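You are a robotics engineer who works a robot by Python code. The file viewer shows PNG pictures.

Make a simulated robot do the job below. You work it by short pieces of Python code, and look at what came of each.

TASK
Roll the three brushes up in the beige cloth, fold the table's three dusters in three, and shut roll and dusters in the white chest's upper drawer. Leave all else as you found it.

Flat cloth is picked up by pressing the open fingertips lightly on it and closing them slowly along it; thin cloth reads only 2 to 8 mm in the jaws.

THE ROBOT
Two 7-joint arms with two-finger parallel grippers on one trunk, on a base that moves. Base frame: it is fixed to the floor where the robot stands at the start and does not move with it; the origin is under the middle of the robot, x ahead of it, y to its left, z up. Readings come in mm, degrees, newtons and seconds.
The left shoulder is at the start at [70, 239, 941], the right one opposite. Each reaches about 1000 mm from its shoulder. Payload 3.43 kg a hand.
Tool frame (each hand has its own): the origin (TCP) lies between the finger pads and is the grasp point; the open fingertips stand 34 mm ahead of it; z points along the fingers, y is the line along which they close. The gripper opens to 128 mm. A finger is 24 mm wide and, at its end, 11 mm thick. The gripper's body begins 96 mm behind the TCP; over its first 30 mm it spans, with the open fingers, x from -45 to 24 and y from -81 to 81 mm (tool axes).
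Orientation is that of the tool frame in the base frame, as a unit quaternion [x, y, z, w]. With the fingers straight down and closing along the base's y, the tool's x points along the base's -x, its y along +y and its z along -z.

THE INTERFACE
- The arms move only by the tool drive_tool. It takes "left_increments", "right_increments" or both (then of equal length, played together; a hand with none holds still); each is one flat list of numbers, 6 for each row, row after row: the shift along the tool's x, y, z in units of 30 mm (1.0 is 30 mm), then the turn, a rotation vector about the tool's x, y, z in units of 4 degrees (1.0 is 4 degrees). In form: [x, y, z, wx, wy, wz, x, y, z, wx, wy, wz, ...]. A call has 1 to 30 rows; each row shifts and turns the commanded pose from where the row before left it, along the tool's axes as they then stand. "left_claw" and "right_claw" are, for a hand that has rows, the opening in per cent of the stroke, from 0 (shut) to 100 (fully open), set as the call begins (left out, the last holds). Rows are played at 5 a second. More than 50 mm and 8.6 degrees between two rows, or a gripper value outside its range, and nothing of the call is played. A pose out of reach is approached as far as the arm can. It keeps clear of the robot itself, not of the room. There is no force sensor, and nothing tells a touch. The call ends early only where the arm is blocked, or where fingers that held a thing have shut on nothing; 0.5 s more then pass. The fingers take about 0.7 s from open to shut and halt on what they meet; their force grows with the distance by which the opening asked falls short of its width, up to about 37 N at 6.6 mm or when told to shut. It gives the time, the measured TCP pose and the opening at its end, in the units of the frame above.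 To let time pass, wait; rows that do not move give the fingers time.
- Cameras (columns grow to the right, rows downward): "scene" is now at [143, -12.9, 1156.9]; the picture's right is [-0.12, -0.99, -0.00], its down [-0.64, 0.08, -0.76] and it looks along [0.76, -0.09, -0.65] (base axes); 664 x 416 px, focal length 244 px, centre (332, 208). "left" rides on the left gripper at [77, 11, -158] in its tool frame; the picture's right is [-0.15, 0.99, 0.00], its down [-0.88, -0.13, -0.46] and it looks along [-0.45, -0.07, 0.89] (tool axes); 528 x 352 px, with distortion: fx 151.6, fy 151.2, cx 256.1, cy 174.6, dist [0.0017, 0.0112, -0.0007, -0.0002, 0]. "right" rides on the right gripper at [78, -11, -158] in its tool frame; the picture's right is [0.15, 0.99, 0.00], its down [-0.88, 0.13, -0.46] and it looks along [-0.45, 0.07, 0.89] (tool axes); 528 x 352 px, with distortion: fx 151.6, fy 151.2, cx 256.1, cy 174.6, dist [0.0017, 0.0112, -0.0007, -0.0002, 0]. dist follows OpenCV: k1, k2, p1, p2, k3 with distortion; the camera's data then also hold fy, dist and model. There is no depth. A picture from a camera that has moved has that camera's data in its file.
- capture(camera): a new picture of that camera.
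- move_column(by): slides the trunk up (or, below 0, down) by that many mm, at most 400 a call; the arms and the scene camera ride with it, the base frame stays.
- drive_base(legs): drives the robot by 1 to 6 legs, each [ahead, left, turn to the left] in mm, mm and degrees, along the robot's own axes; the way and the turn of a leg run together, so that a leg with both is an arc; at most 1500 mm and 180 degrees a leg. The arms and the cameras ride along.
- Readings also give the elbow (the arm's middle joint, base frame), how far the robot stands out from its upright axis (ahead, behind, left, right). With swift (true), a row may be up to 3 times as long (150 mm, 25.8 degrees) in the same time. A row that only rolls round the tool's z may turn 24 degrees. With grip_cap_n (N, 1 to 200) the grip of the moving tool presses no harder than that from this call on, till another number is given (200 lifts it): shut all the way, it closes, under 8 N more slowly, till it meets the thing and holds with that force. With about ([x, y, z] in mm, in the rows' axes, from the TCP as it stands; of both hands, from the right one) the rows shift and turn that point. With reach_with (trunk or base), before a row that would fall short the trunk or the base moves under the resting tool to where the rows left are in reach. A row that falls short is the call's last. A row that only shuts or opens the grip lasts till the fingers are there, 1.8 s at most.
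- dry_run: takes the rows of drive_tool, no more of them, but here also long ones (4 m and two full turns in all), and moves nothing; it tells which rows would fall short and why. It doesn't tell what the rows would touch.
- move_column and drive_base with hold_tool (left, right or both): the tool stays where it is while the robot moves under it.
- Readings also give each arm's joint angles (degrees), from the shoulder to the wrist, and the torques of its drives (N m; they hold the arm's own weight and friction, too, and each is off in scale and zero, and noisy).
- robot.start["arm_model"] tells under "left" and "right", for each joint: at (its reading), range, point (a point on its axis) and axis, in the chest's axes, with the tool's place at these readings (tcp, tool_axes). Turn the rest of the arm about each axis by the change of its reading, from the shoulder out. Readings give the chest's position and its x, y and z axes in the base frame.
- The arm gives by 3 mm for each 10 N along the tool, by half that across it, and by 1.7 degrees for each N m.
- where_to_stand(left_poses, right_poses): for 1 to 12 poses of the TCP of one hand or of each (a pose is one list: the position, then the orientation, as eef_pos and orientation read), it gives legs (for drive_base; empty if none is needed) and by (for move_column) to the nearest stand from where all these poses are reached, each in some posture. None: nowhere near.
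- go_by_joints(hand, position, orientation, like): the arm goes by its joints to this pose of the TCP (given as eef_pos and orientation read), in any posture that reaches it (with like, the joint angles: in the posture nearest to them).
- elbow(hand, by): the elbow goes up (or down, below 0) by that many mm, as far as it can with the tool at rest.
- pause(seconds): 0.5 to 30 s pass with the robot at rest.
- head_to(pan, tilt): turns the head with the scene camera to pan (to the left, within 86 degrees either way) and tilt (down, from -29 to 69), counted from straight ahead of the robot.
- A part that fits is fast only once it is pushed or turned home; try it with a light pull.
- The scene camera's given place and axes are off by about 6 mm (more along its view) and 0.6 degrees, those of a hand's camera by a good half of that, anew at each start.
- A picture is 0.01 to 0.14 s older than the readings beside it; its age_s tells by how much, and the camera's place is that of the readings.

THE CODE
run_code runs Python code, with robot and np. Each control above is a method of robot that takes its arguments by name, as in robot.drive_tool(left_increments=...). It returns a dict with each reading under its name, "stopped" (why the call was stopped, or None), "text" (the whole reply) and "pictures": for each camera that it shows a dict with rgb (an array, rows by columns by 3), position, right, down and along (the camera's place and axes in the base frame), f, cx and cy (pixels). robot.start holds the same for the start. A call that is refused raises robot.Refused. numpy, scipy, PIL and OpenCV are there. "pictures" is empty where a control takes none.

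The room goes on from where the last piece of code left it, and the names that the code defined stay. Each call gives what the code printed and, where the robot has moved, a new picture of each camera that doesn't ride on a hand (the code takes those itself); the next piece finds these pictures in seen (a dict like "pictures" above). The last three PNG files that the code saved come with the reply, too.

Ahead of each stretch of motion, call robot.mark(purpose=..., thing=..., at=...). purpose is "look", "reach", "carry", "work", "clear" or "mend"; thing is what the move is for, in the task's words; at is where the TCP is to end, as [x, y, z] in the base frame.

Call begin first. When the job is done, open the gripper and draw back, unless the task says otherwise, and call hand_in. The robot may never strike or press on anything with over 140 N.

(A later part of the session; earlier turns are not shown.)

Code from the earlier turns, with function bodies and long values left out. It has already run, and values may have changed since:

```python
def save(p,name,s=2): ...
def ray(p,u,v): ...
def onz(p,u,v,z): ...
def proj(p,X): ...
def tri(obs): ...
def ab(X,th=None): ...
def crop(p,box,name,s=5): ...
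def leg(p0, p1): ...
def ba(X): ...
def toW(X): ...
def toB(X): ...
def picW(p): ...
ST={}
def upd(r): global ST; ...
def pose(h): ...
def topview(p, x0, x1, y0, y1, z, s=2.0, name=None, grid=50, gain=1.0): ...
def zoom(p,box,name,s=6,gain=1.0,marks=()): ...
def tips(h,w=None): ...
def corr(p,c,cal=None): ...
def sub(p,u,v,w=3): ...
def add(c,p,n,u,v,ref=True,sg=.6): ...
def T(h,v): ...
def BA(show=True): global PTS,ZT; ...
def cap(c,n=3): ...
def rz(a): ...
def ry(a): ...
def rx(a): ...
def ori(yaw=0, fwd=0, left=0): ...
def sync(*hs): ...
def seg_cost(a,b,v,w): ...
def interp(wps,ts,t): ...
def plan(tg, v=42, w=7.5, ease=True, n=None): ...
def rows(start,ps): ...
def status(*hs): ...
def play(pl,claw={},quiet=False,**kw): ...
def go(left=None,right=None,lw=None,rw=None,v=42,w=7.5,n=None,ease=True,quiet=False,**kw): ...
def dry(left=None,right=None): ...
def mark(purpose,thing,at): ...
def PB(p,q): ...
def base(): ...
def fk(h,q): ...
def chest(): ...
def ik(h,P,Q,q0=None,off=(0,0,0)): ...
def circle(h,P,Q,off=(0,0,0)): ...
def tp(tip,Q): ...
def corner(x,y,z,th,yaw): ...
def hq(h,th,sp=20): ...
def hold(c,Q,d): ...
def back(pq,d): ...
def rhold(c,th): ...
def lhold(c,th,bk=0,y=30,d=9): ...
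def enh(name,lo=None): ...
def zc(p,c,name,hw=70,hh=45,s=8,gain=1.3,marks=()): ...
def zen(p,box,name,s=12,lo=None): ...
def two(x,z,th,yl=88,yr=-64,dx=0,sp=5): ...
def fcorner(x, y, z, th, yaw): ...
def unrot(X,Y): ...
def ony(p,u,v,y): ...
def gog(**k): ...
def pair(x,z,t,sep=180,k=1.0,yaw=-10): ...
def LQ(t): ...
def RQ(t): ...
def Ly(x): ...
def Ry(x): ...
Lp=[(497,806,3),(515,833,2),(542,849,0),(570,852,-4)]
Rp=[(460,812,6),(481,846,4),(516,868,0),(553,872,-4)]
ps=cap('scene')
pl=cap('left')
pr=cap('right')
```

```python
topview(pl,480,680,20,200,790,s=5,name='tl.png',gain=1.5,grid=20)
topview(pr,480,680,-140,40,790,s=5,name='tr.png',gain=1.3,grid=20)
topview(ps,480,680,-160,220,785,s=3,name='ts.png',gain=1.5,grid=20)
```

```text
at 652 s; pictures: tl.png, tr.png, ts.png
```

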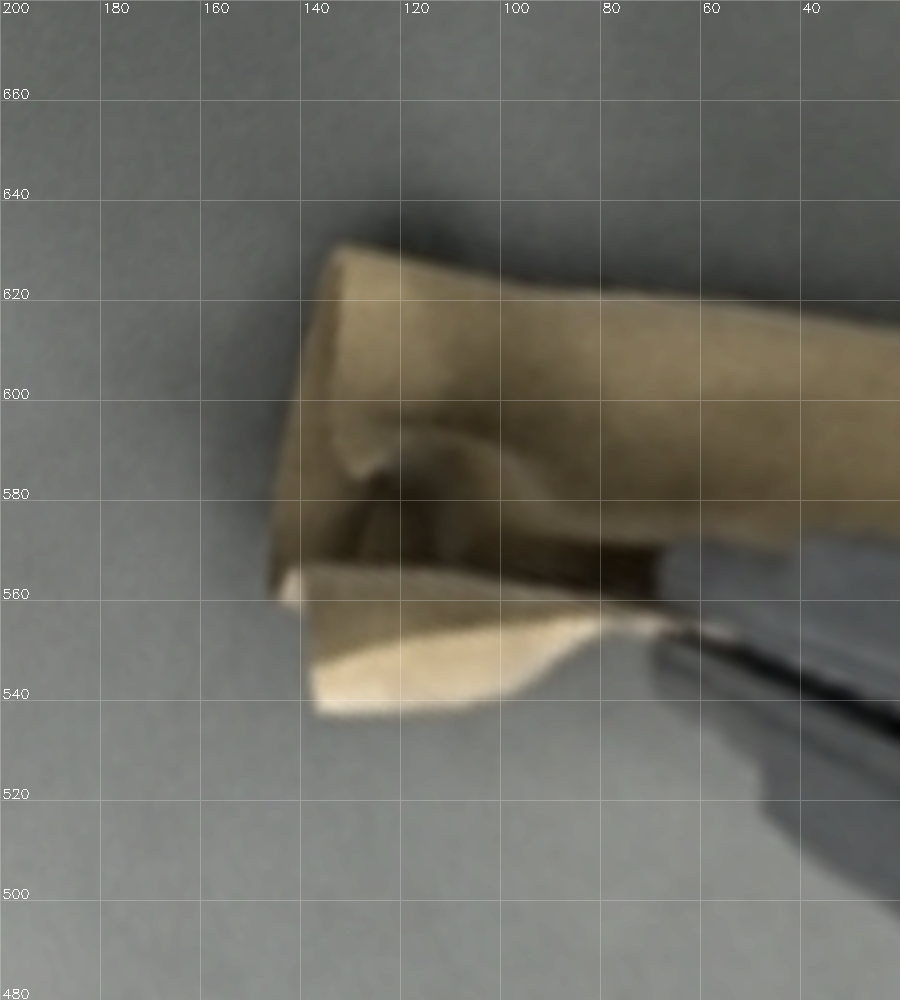

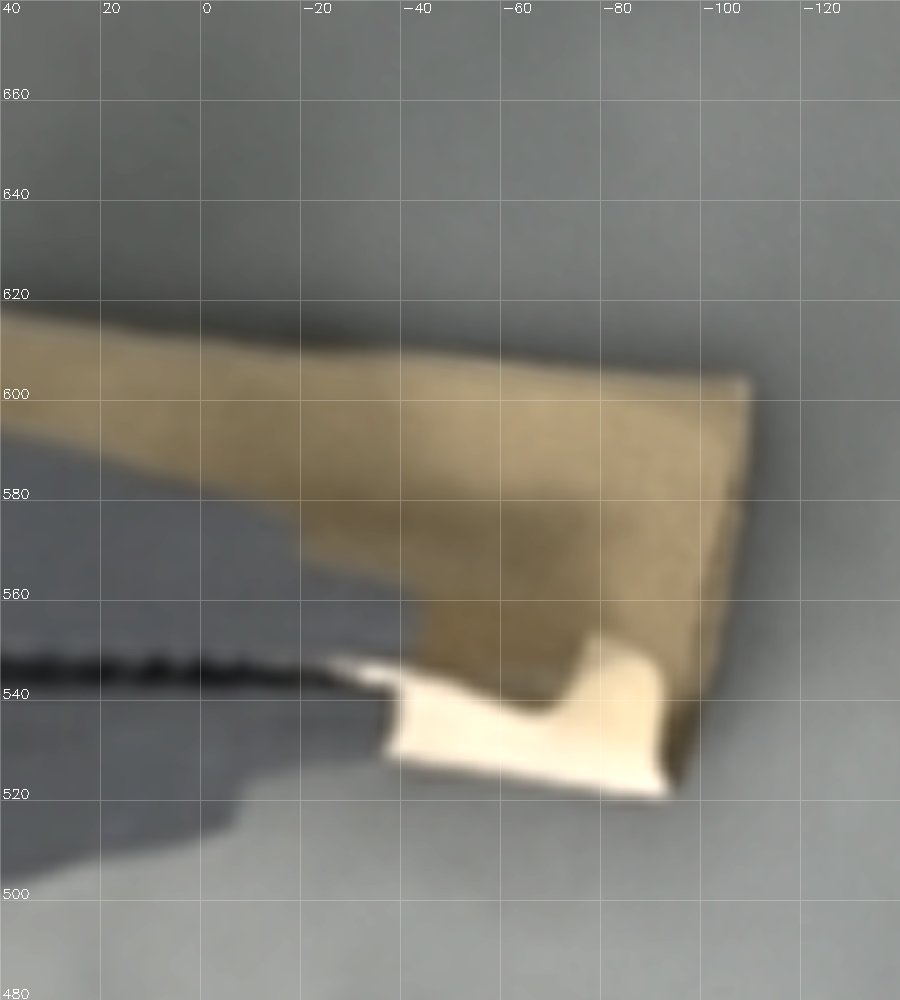

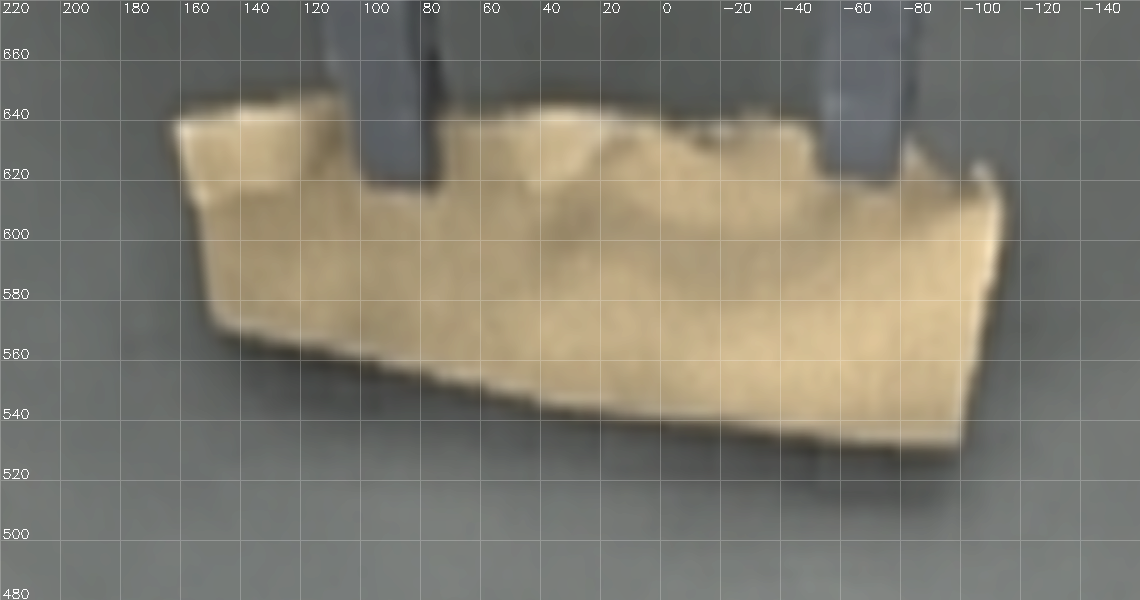

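```python
Lp=[(592,846,-8),(607,832,-12),(612,817,-15)]
Rp=[(584,862,-8),(606,838,-12),(613,812,-15)]
go(left=[tp([x,Ly(x)-3,z],LQ(t)) for x,z,t in Lp],right=[tp([x,Ry(x)+2,z],RQ(t)) for x,z,t in Rp],v=13)
ps=cap('scene'); pl=cap('left'); pr=cap('right')
zc(ps,[590,20,810],'zs.png',hw=60,hh=40,s=9,gain=1.5)
topview(pl,500,680,20,200,795,s=5,name='tl.png',gain=1.5,grid=20)
topview(pr,500,680,-160,20,795,s=5,name='tr.png',gain=1.3,grid=20)
```

```text
left P [621.   68.1 849.9] err [ 0.2 -1.   0.1] ang 0.3 w 2.1 q [  89   10 -113   58  112  -80  -56] elb [ 433.  278. 1191.]
right P [620.6 -69.9 844.9] err [-1.2  0.5  0.1] ang 0.3 w 1.6 q [  86    9 -106   56  107  -84  -36] elb [ 429. -282. 1169.]
at 655 s; pictures: scene, zs.png, tl.png, tr.png
```

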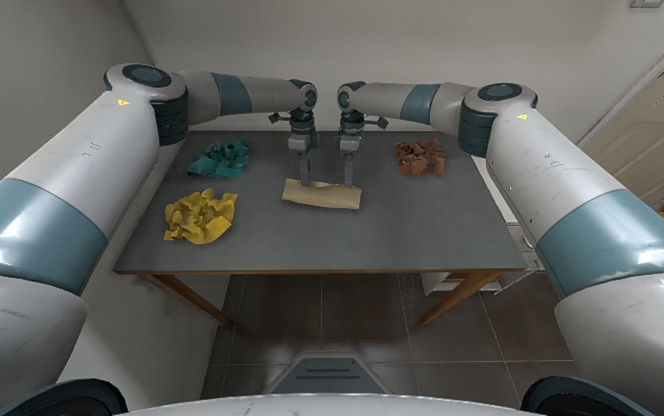

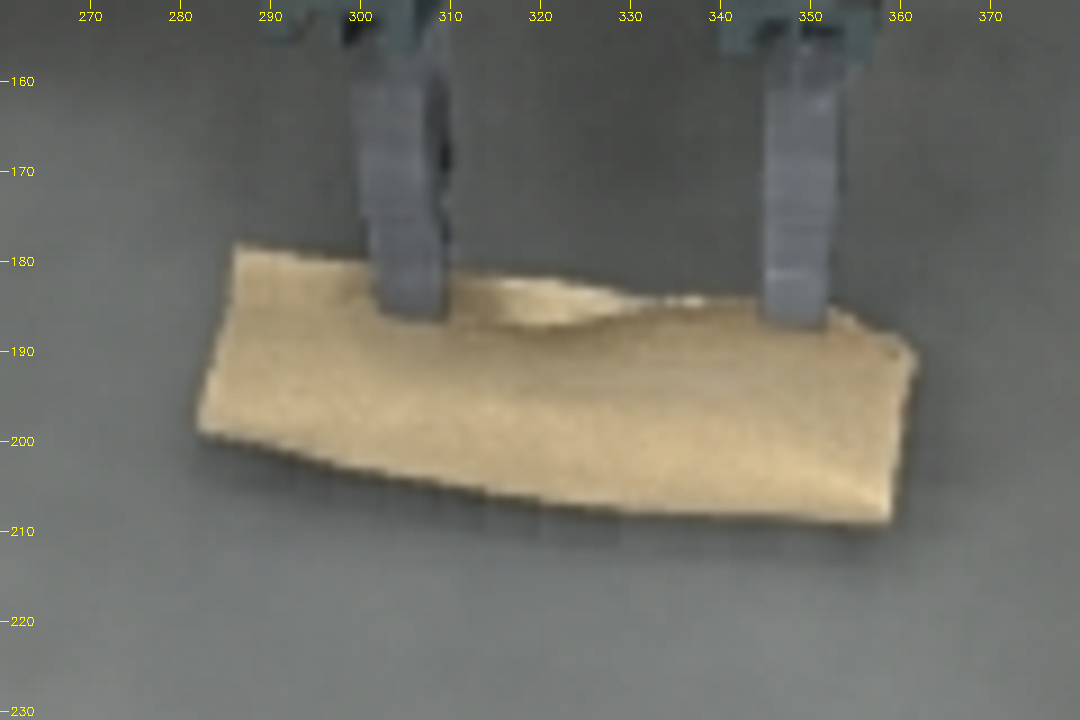

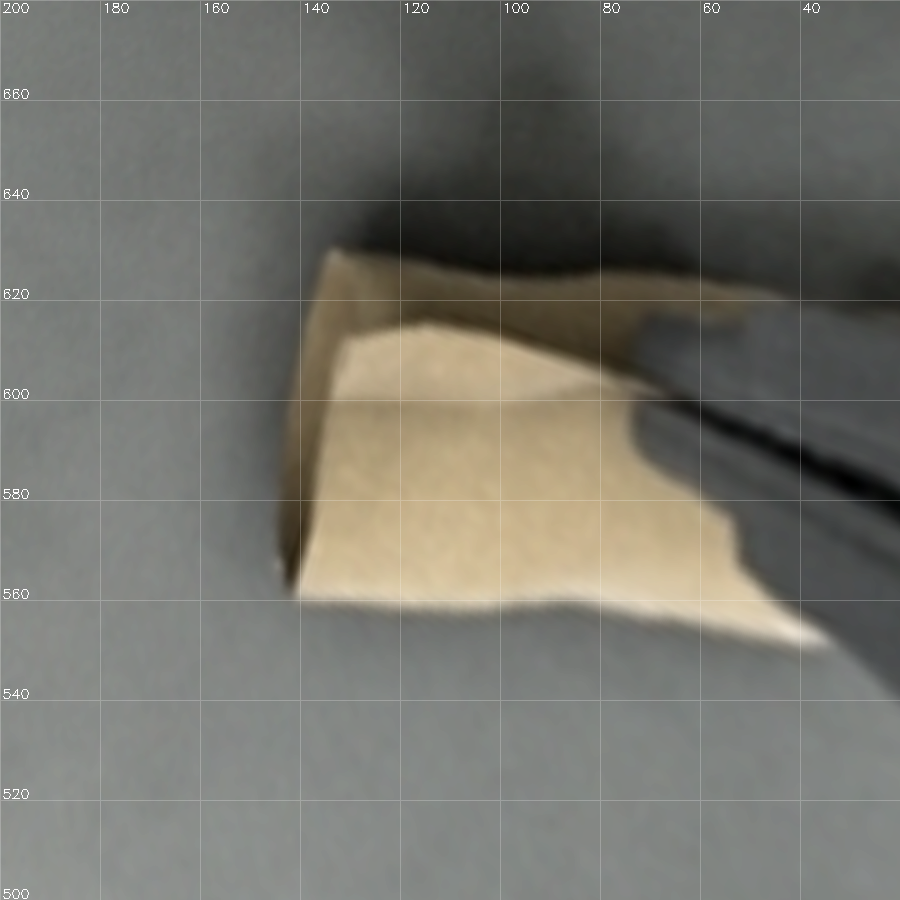

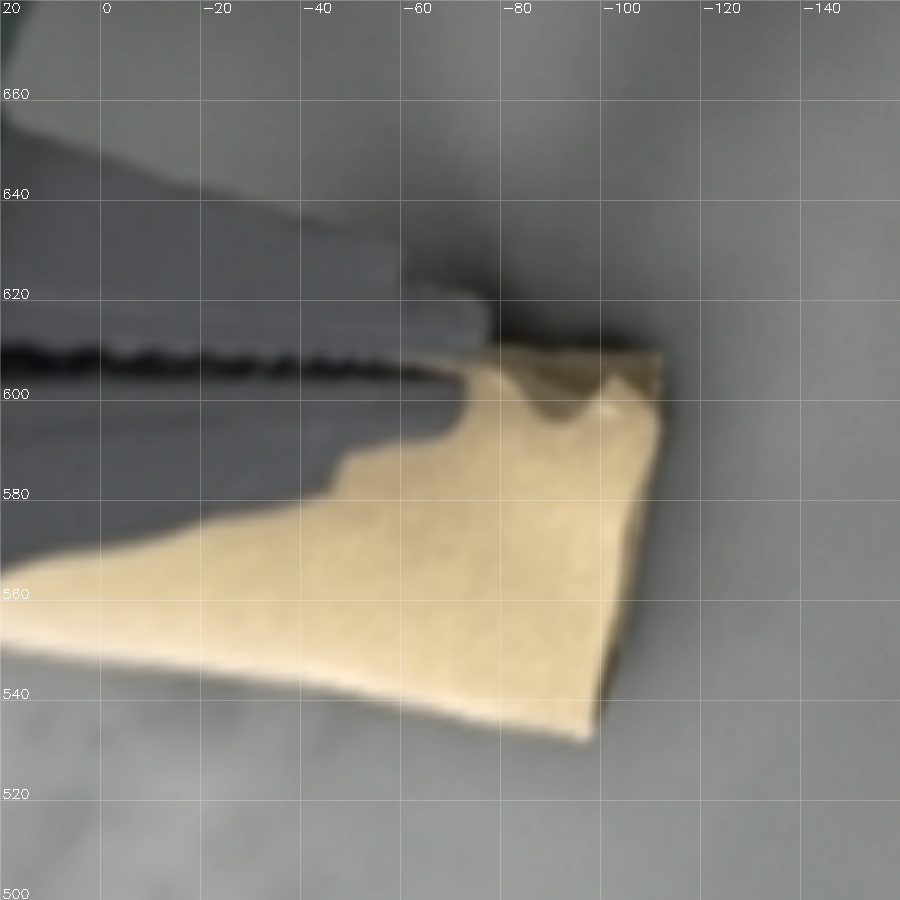

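```python
mark('clear','beige cloth roll',[655,62,850])
go(left=[tp([616,Ly(616)-3,814],LQ(-15))],right=[tp([617,Ry(617)+2,806],RQ(-15))],n=1,quiet=True)
Lp=[(624,813,-14),(638,808,-12),(650,801,-10),(656,822,-9)]
Rp=[(622,805,-14),(632,800,-12),(640,796,-10),(646,820,-9)]
gog(left=[tp([x,Ly(x)-3,z],LQ(t)) for x,z,t in Lp],right=[tp([x,Ry(x)+2,z],RQ(t)) for x,z,t in Rp],lw=16,rw=16,v=10)
ps=cap('scene'); pl=cap('left'); pr=cap('right')
zc(ps,[590,20,810],'zs.png',hw=60,hh=40,s=9,gain=1.5)
topview(pl,500,680,20,200,795,s=5,name='tl.png',gain=1.5,grid=20)
topview(pr,500,680,-160,20,795,s=5,name='tr.png',gain=1.3,grid=20)
```

```text
left P [661.2  60.4 856.2] err [-0.1 -1.   0.6] ang 0.2 w 16.1 q [  90    7 -114   51  111  -78  -59] elb [ 435.  256. 1193.]
right P [650.1 -75.3 853.8] err [-1.2  0.8  0.2] ang 0.4 w 15.8 q [  87    9 -108   55  105  -80  -36] elb [ 429. -282. 1181.]
at 658 s; pictures: scene, zs.png, tl.png, tr.png
```

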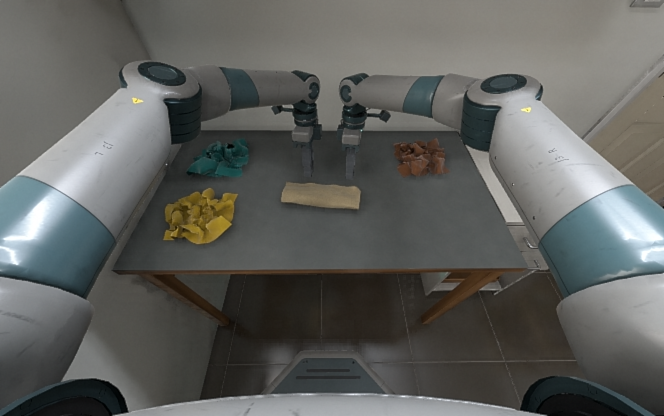

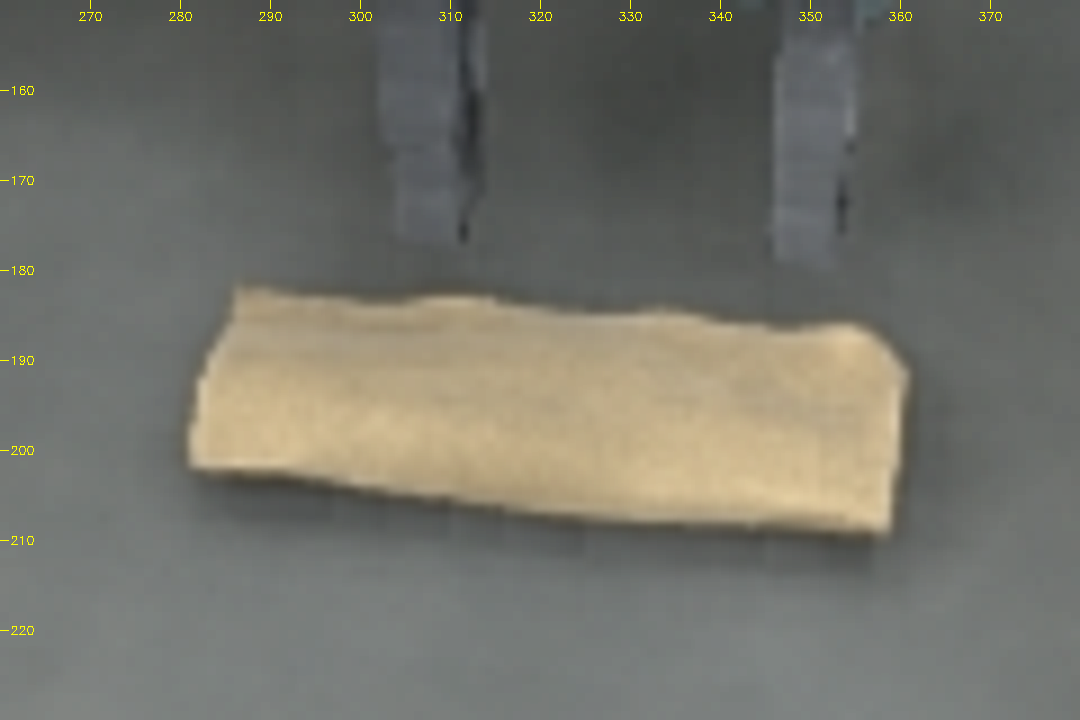

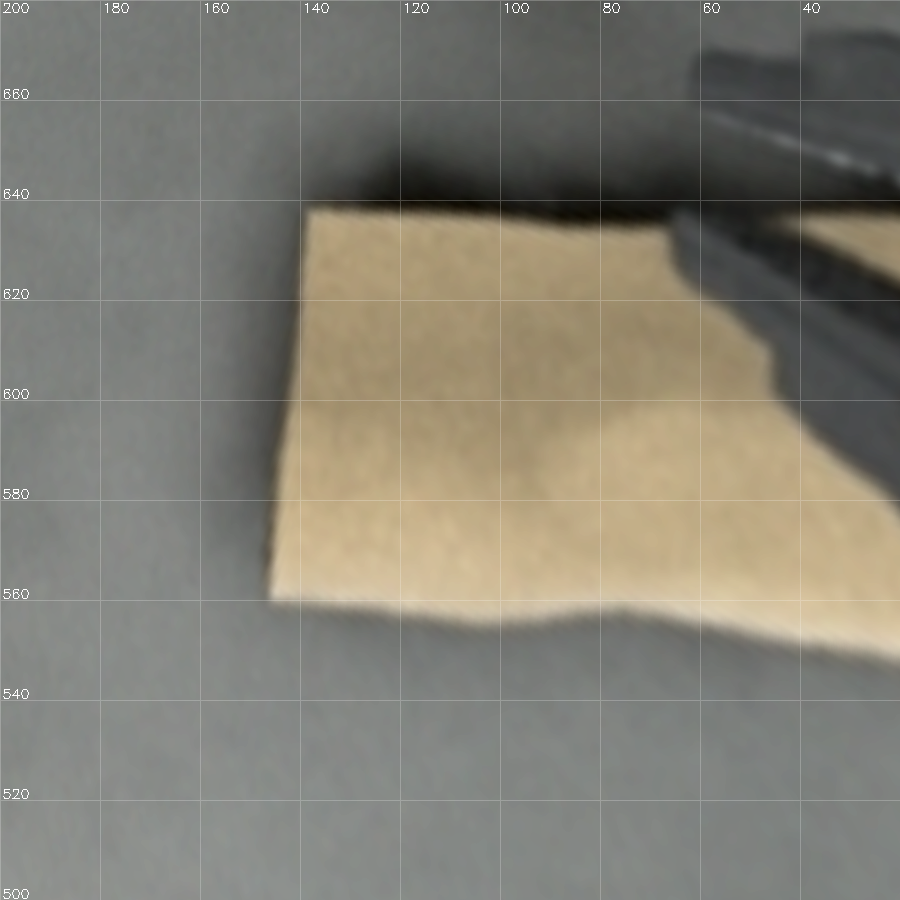

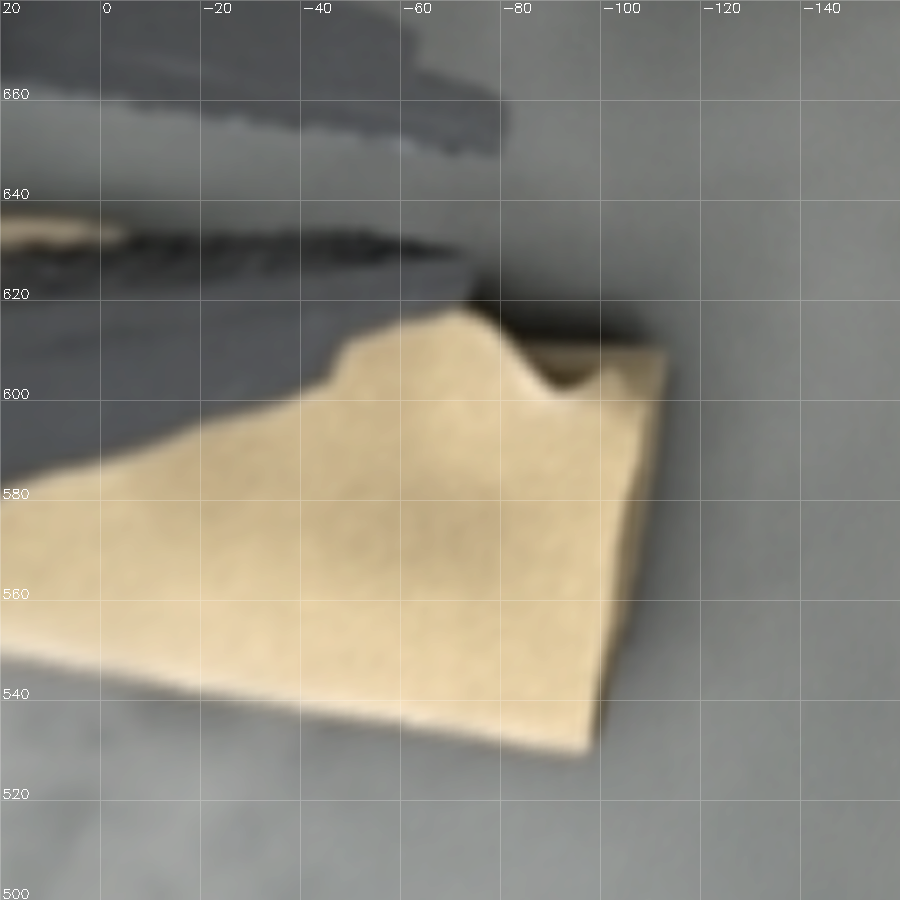

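```python
ps=cap('scene',10)
zc(ps,[780,-350,795],'zo.png',hw=36,hh=26,s=14,gain=2.0)
zc(ps,[515,400,795],'zy.png',hw=48,hh=36,s=11,gain=1.6)
zc(ps,[780,400,795],'zt.png',hw=40,hh=28,s=13,gain=2.2)
print(ST['text'])
```

```text
time: 658.3
left_eef_pos: [1287.8, 238.1, 856.2]
left_orientation: [0.961, 0.264, -0.034, -0.072]
left_grip_width: 16.1
left_joint angles: [89.5, 6.7, -113.6, 51.4, 111.0, -78.0, -59.0]
left_joint torques: [32.83, -2.06, 5.72, -2.16, 0.09, 0.26, -0.08]
left_elbow: [1288.0, 537.0, 1193.0]
right_eef_pos: [1177.8, 157.8, 853.8]
right_orientation: [-0.263, 0.961, 0.074, -0.035]
right_grip_width: 15.8
right_joint angles: [87.4, 9.3, -107.6, 55.3, 104.9, -80.1, -36.3]
right_joint torques: [38.14, 0.44, 5.64, -1.12, -0.03, -0.08, 0.26]
right_elbow: [877.0, 190.0, 1181.0]
left joints allow a turn about the tool's z of: [110.0, -240.0]
right joints allow a turn about the tool's z of: [220.0, -130.0]
trunk travel left (down, up): [-691.0, 249.0]
robot x, y, heading: [765.5, 745.7, -49.5]
stands out: [820.0, 300.0, 350.0, 360.0]
chest position: [770.5, 742.7, 1209.8]
chest axes: [[0.649, -0.7608, -0.0055], [0.7608, 0.649, 0.0001], [0.0035, -0.0042, 1.0]]
head pan, tilt: [-0.1, 52.0]
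at 658 s; pictures: zo.png, zy.png, zt.png
```

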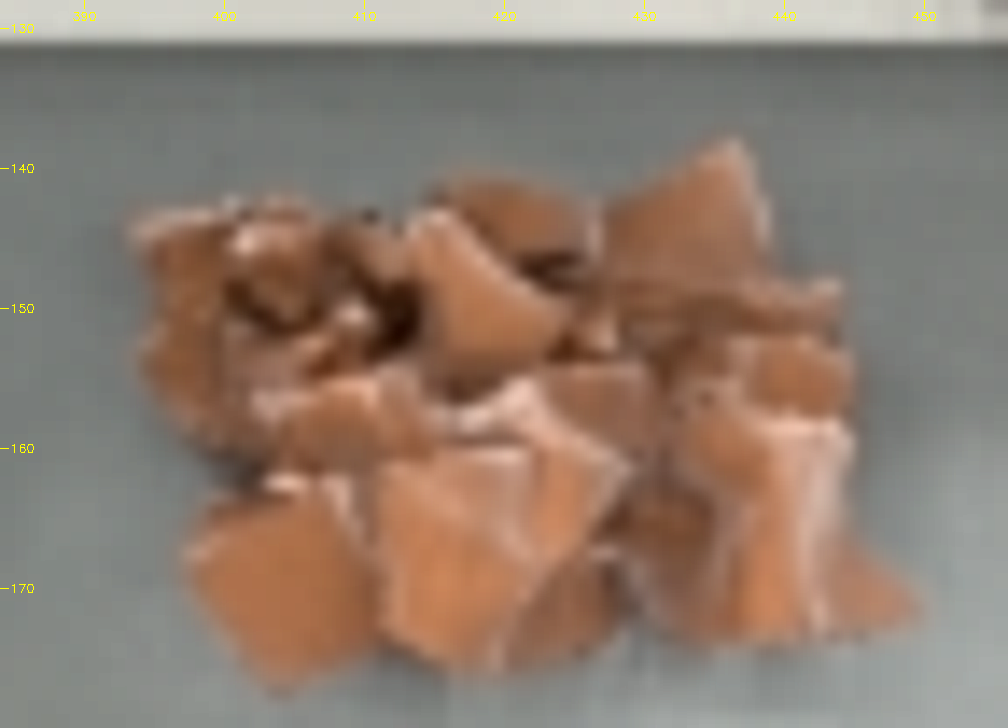

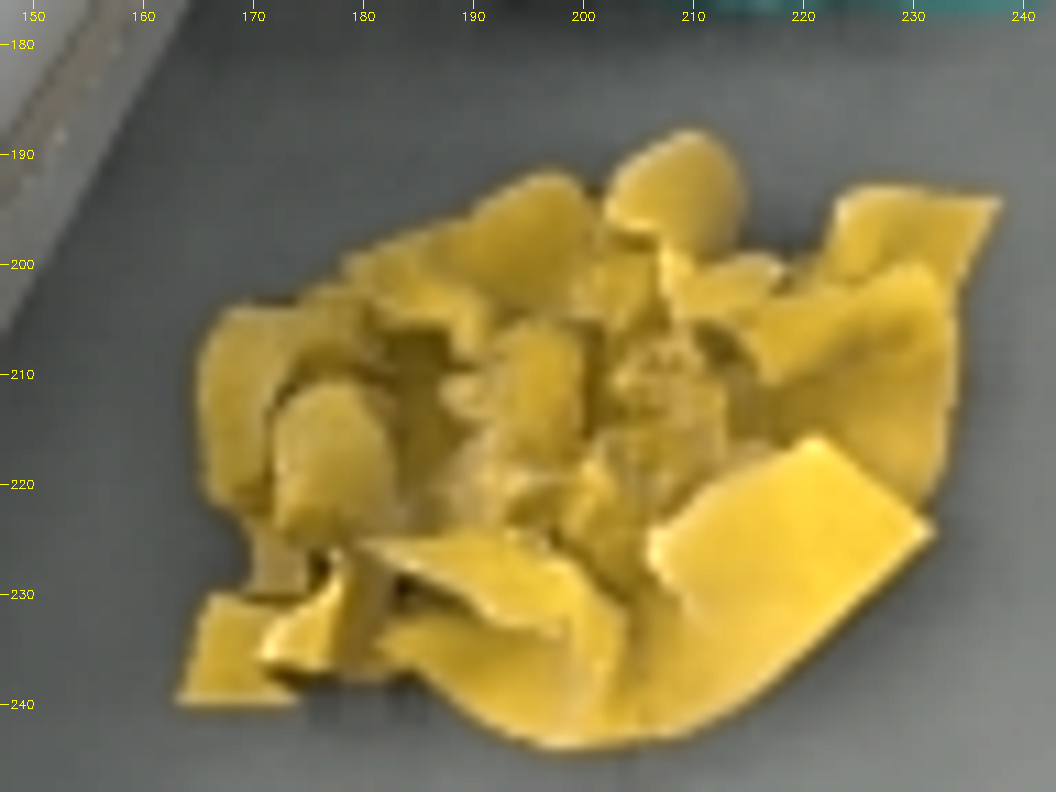

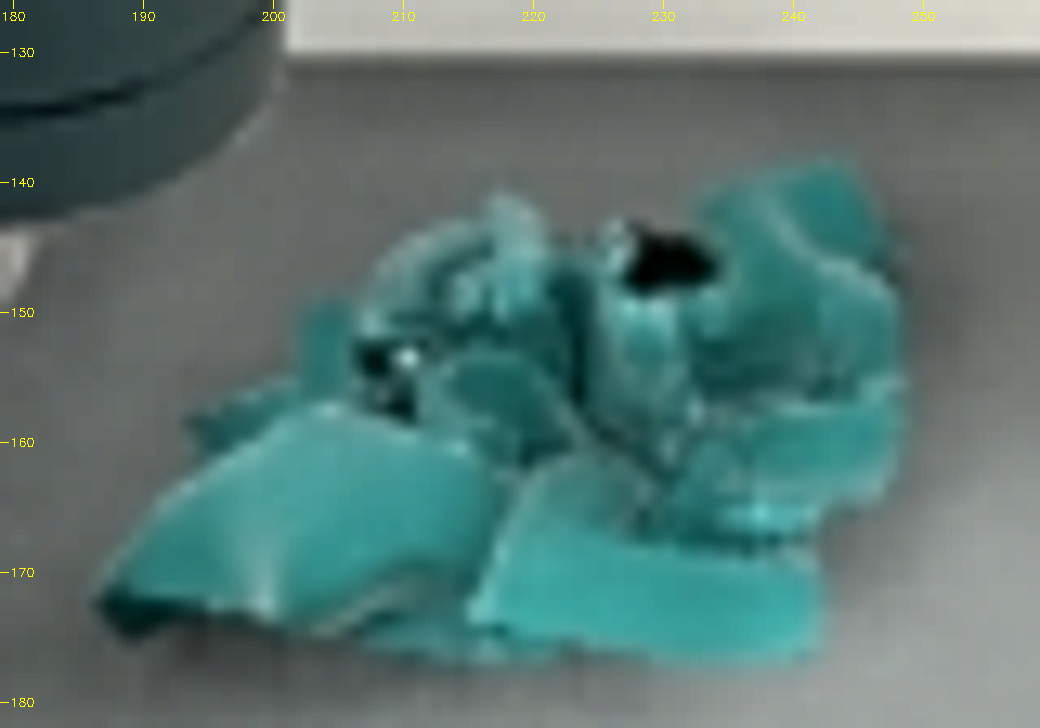

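```python
print(base(), PB)
for n,(u,v) in dict(A=(238,194),B=(232,224),B2=(221,216),C=(163,240)).items():
    print(n,[onz(ps,u,v,z).round() for z in (779,795,810)])
```

```text
[-64.3  -3.3  -0.3] <function PB at 0x7fc0d29a7c40>
A [array([604., 297., 779.]), array([590., 289., 795.]), array([578., 282., 810.])]
B [array([485., 289., 779.]), array([474., 281., 795.]), array([464., 274., 810.])]
B2 [array([515., 329., 779.]), array([503., 321., 795.]), array([493., 313., 810.])]
C [array([431., 474., 779.]), array([421., 462., 795.]), array([413., 450., 810.])]
at 658 s; pictures: none, as the robot has not moved
```

```python
for by in (0,40,80):
  for lf in (0,10,20):
    P,Q=tp([435,465,780],ori(-45,0,lf))
    c=circle('left',P,Q,off=(0,by+3,0))
    print(by,lf,[c(d).round() for d in (20,40,60,80)])
# present swivel
P,Q=pose('left'); c=circle('left',P,Q); e=toW(ST['left_elbow']); print(e, min((np.linalg.norm(c(d)-e),d) for d in range(-90,120)))
P,Q=pose('right'); c=circle('right',P,Q); e=toW(ST['right_elbow']); print(e, min((np.linalg.norm(c(d)-e),d) for d in range(-90,120)))
dry(left=[tp([450,400,920],ori(-60,5,10)),tp([435,465,780],ori(-45,0,10))],right=[tp([470,220,920],ori(60,5,0)),tp([480,290,780],ori(60,0,10))])
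```

```text
0 0 [array([ 184.,  635., 1200.]), array([ 231.,  604., 1281.]), array([ 283.,  546., 1341.]), array([ 336.,  469., 1373.])]
0 10 [array([ 211.,  622., 1197.]), array([ 258.,  586., 1280.]), array([ 307.,  523., 1341.]), array([ 354.,  439., 1374.])]
0 20 [array([ 242.,  603., 1188.]), array([ 288.,  564., 1271.]), array([ 334.,  496., 1332.]), array([ 374.,  408., 1365.])]
40 0 [array([ 207.,  664., 1200.]), array([ 253.,  629., 1283.]), array([ 302.,  566., 1344.]), array([ 350.,  483., 1377.])]
40 10 [array([ 237.,  647., 1197.]), array([ 282.,  607., 1281.]), array([ 327.,  539., 1343.]), array([ 368.,  451., 1376.])]
40 20 [array([ 269.,  624., 1188.]), array([ 313.,  580., 1271.]), array([ 354.,  508., 1333.]), array([ 387.,  415., 1366.])]
80 0 [array([ 232.,  690., 1200.]), array([ 276.,  651., 1284.]), array([ 322.,  583., 1346.]), array([ 364.,  495., 1379.])]
80 10 [array([ 264.,  668., 1197.]), array([ 307.,  624., 1281.]), array([ 347.,  552., 1344.]), array([ 381.,  459., 1377.])]
80 20 [array([ 297.,  640., 1188.]), array([ 338.,  593., 1271.]), array([ 372.,  516., 1333.]), array([ 397.,  421., 1366.])]
[ 435.1  255.9 1193. ] (np.float64(6.3487094784919424), 23)
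[ 429.2 -282.  1181. ] (np.float64(6.870081503379066), 16)
every row is in reach
at 658 s; pictures: scene
```

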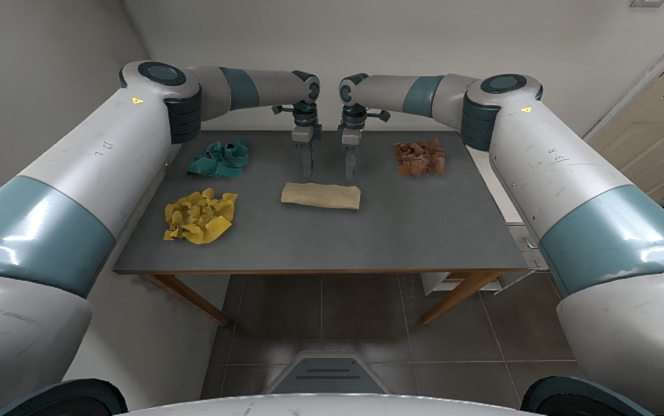

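```python
def rel2W(b,p,Q=None):
    # pose given in W as if the base stood at b -> W pose for the present stand
    b0=base(); d=rz(b0[2]-b[2])
    P=np.r_[b0[:2],0]+d.apply(np.array(p,float)-np.r_[b[:2],0])
    return (P,d*Q) if Q is not None else P
def drive(*pts,**k):
    legs=[];p=base()
    for q in pts:
        legs.append(leg(p,q));p=q
    r=upd(robot.drive_base(legs=legs,**k));sync()
    print('base',base(),r['stopped']);return r
def hori(h,yaw,fwd=0,left=0):return rz(h)*ori(yaw-h,fwd,left)
bL=np.array([-120,-50,35.])
Lt=rel2W(bL,*tp([440,440,900],hori(35,-50,6,0)))
Rt=rel2W(bL,*tp([482,280,900],hori(35,70,2,0)))
print(Lt[0],Rt[0])
mark('reach','yellow duster',[440,440,934])
go(left=[Lt],right=[Rt],lw=64,rw=64)
drive(bL)
status()
pl=cap('left');pr=cap('right');ps=cap('scene')
save(pl,'l.png');save(pr,'r.png')
```

```text
[672.3  73.1 933.8] [616.5 -81.8 934. ]
left P [671.8  72.6 934.4] err [-0.5 -0.5  0.6] ang 0.2 w 63.8 q [ 101   14 -117   72  103  -67  -30] elb [ 425.  311. 1275.]
right P [615.  -80.2 934.3] err [-1.5  1.6  0.3] ang 0.6 w 64.5 q [ 100   18 -112   82  100  -72   27] elb [ 416. -347. 1268.]
base [-123.3  -50.2   35. ] None
left P [435.  440.7 934.2] err [0. 0. 0.] ang 0.0 w 63.8 q [ 101   14 -117   72  103  -67  -30] elb [  95.  491. 1275.]
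right P [477.9 283.1 934.3] err [0. 0. 0.] ang 0.0 w 64.5 q [ 100   18 -112   82  100  -72   27] elb [ 470.  -49. 1268.]
at 663 s; pictures: scene, l.png, r.png
```

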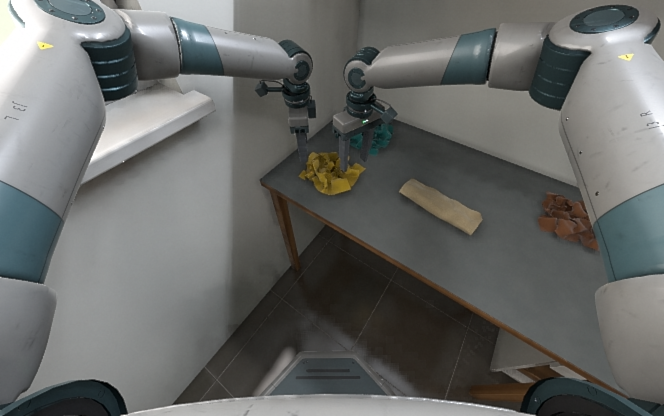

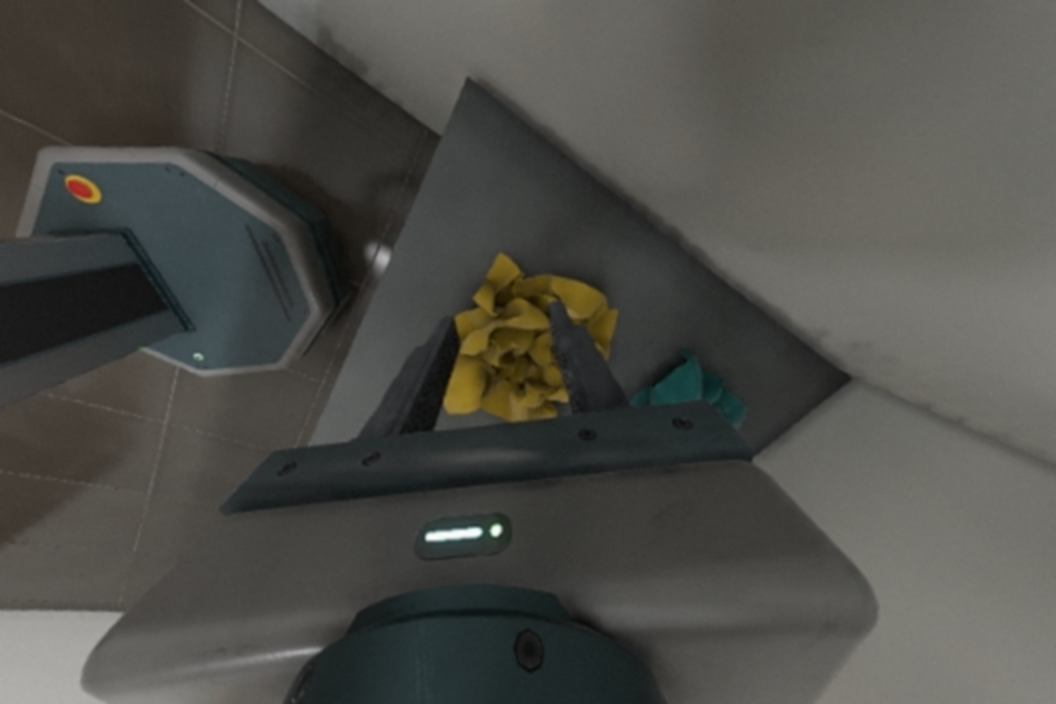

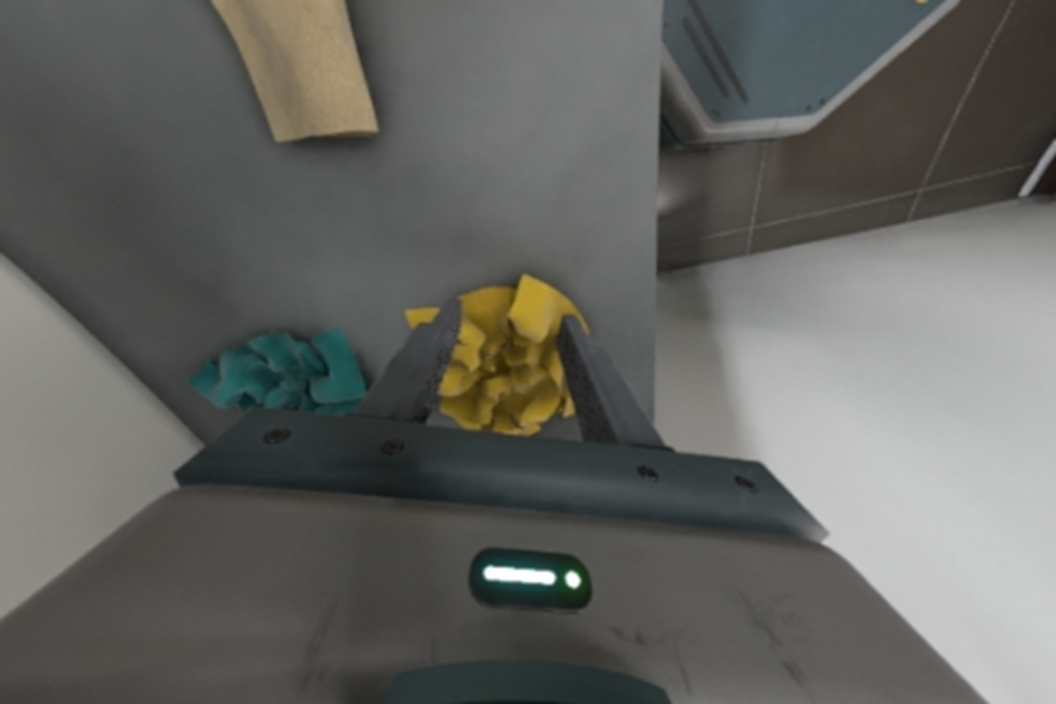

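```python
pl=cap('left',8);pr=cap('right',8);ps=cap('scene',6)
zoom(pl,(210,115,320,215),'zl.png',9,1.8)
zoom(pr,(195,125,305,225),'zr.png',9,1.5)
zoom(ps,(292,140,372,200),'zs.png',12,1.7)
print('sill tip',[ony(ps,213,95,y).round() for y in (592,560,530)],[ony(ps,84,178,y).round() for y in (592,560,530)])
```

```text
sill tip [array([ 300.,  592., 1094.]), array([ 283.,  560., 1111.]), array([ 266.,  530., 1128.])] [array([  -8.,  592., 1067.]), array([  -8.,  560., 1086.]), array([  -8.,  530., 1104.])]
at 663 s; pictures: zl.png, zr.png, zs.png
```

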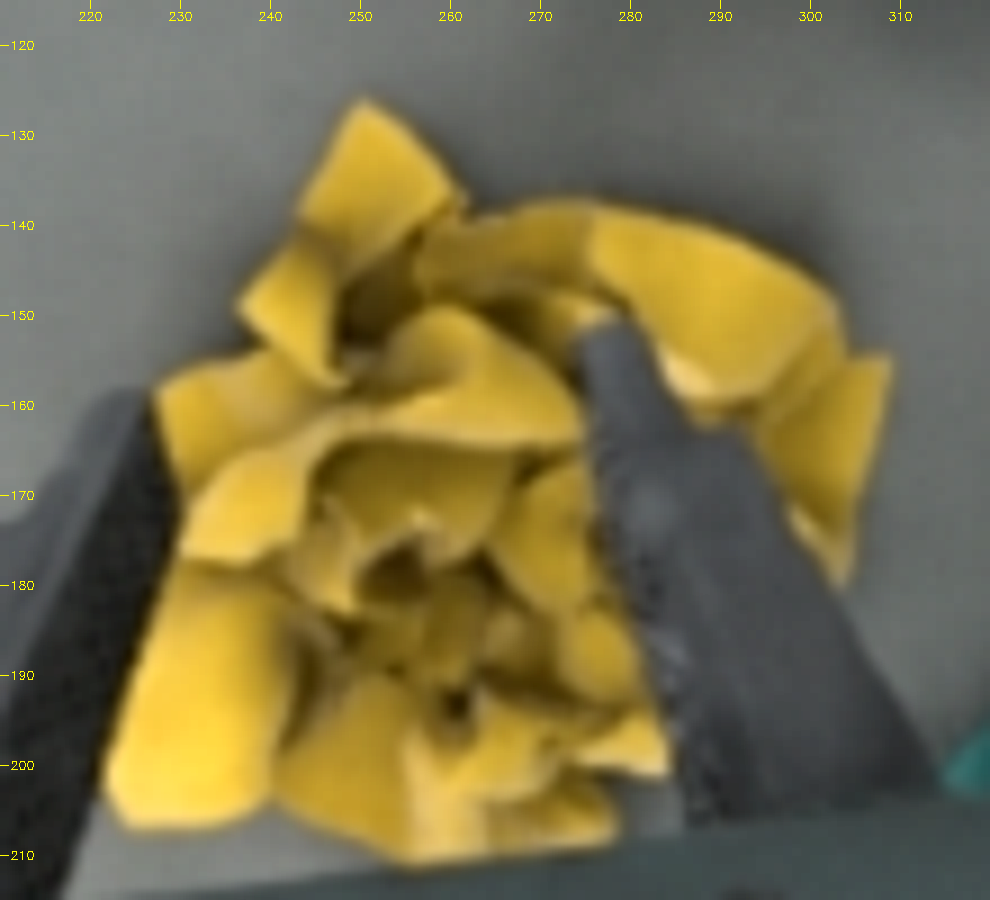

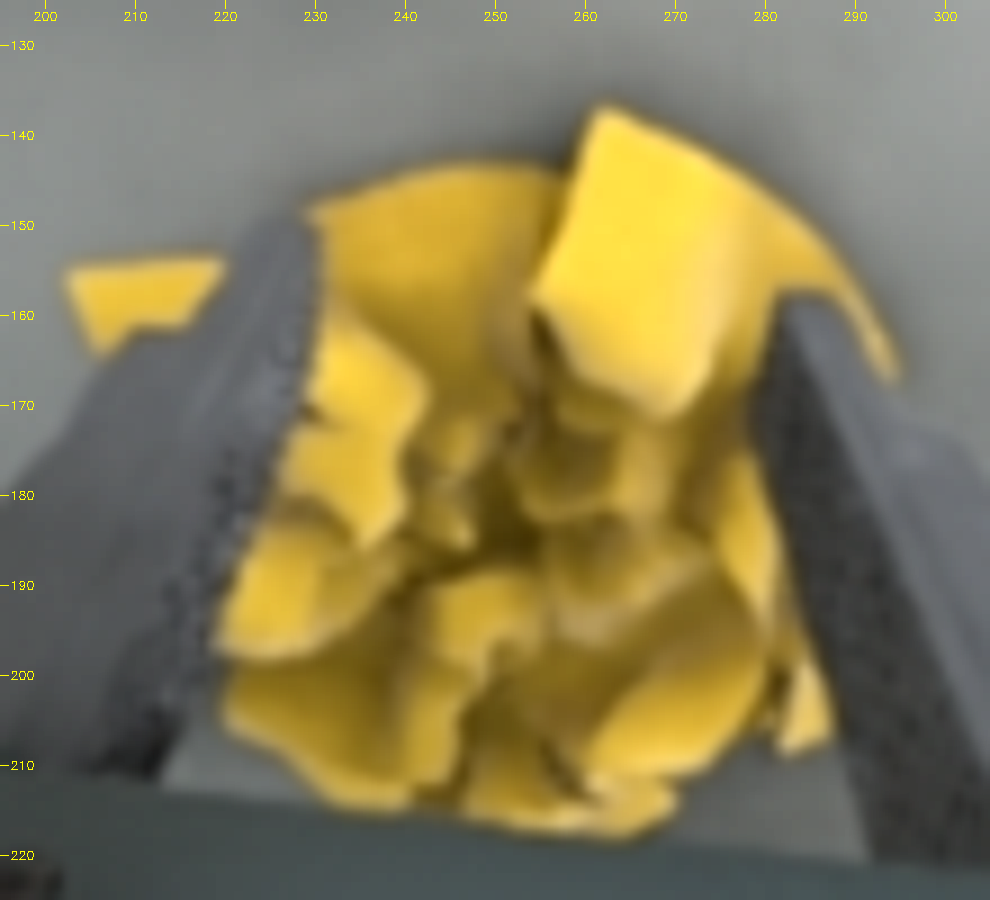

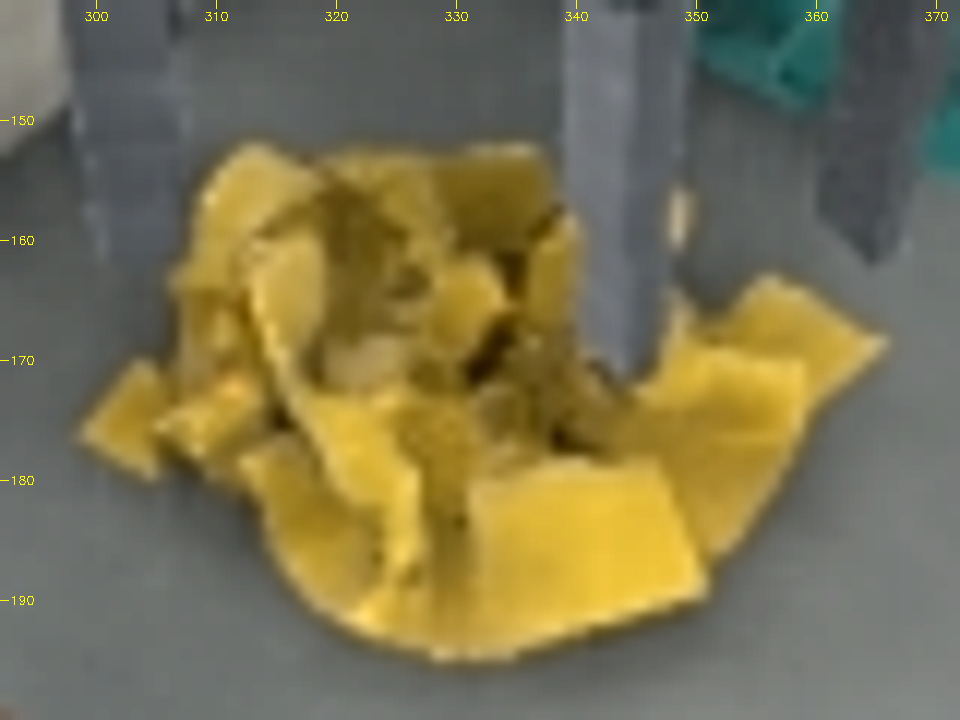

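```python
for n,o in dict(C=[(pl,250.5,126),(ps,298.5,176)],C1=[(pl,243,140),(ps,305,180)],C2=[(pl,260,135),(ps,303.5,170)],
   B=[(pr,262,136.5),(ps,351.5,189)],B2=[(pr,254,158),(ps,347,178)],B3=[(pr,269,171),(ps,331,180.5)],A=[(pr,202,155),(ps,366,168.5)]).items():
    X,e=tri(o);print(n,X.round(1),np.round(e,1).tolist())
topview(pl,380,560,380,540,782,s=5,name='tl.png',gain=1.7,grid=20)
topview(pr,400,620,230,400,800,s=5,name='tr.png',gain=1.4,grid=20)
```

```text
C [428.6 471.6 781.5] [[0.1, 0.2], [-0.1, 0.0]]
C1 [428.3 440.4 781.3] [[-0.2, -0.4], [0.3, -0.1]]
C2 [452.4 467.5 793.9] [[0.2, 0.5], [-0.3, 0.1]]
B [467.2 276.5 805. ] [[-0.0, -0.1], [-0.1, -0.0]]
B2 [489.2 309.5 818.4] [[-0.1, -0.3], [-0.2, -0.1]]
B3 [466.8 356.4 795.1] [[0.1, 0.6], [0.3, 0.3]]
A [600.1 295.3 782.5] [[0.0, 0.0], [0.0, -0.0]]
at 663 s; pictures: tl.png, tr.png
```

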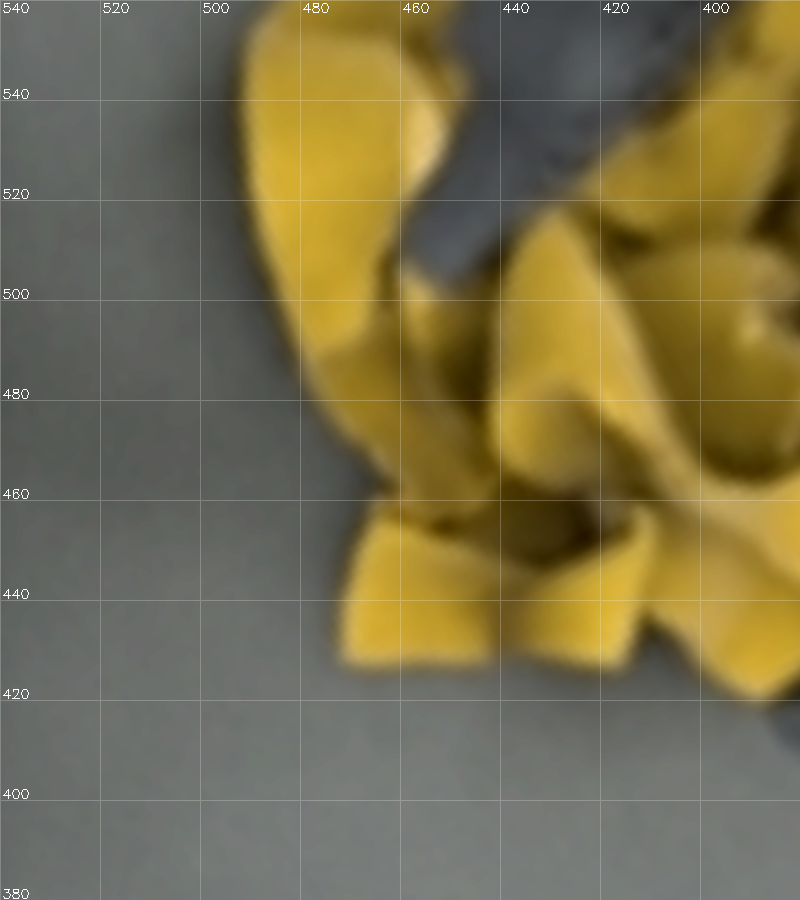

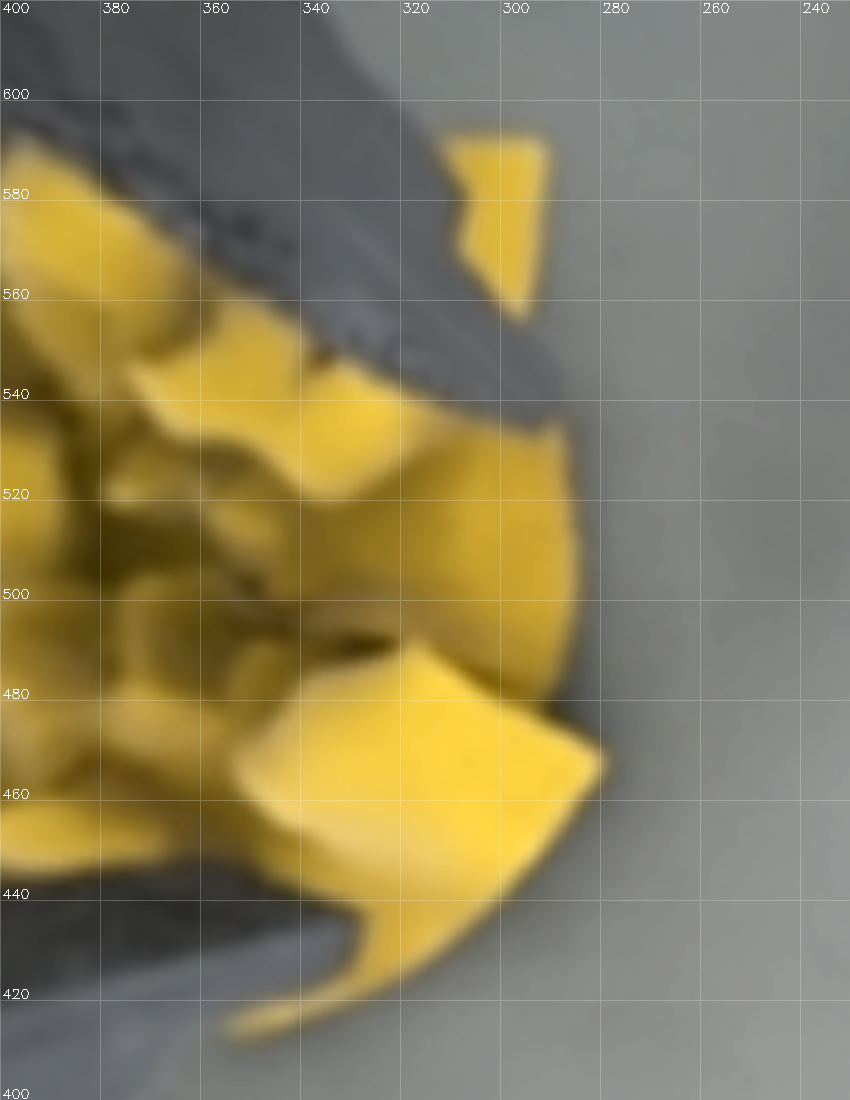

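```python
mark('reach','two corners of the yellow duster',[437,462,814])
QL=hori(35,-45,3,0);QR=hori(35,93,0,0)
go(left=[tp([437.5,462,835],QL),tp([437.5,462,800],QL)],right=[tp([464,284.5,845],QR),tp([464,284.5,822],QR)],lw=54,rw=46,v=30)
pl=cap('left',5);pr=cap('right',5)
zoom(pl,(205,115,315,205),'zl.png',8,1.8)
zoom(pr,(200,115,310,205),'zr.png',8,1.4)
print(onz(pl,250,150,782))
```

```text
left P [437.5 458.3 835.9] err [ 1.5 -2.7  1.9] ang 0.3 w 54.4 q [  91   12 -119   62  103  -64  -33] elb [ 112.  480. 1204.]
right P [464.7 283.8 855.8] err [ 0.7 -0.7 -0.2] ang 0.3 w 46.4 q [  92   16 -113   80   96  -68    4] elb [ 468.  -34. 1214.]
[430.6 468.6 782. ]
at 665 s; pictures: scene, zl.png, zr.png
```

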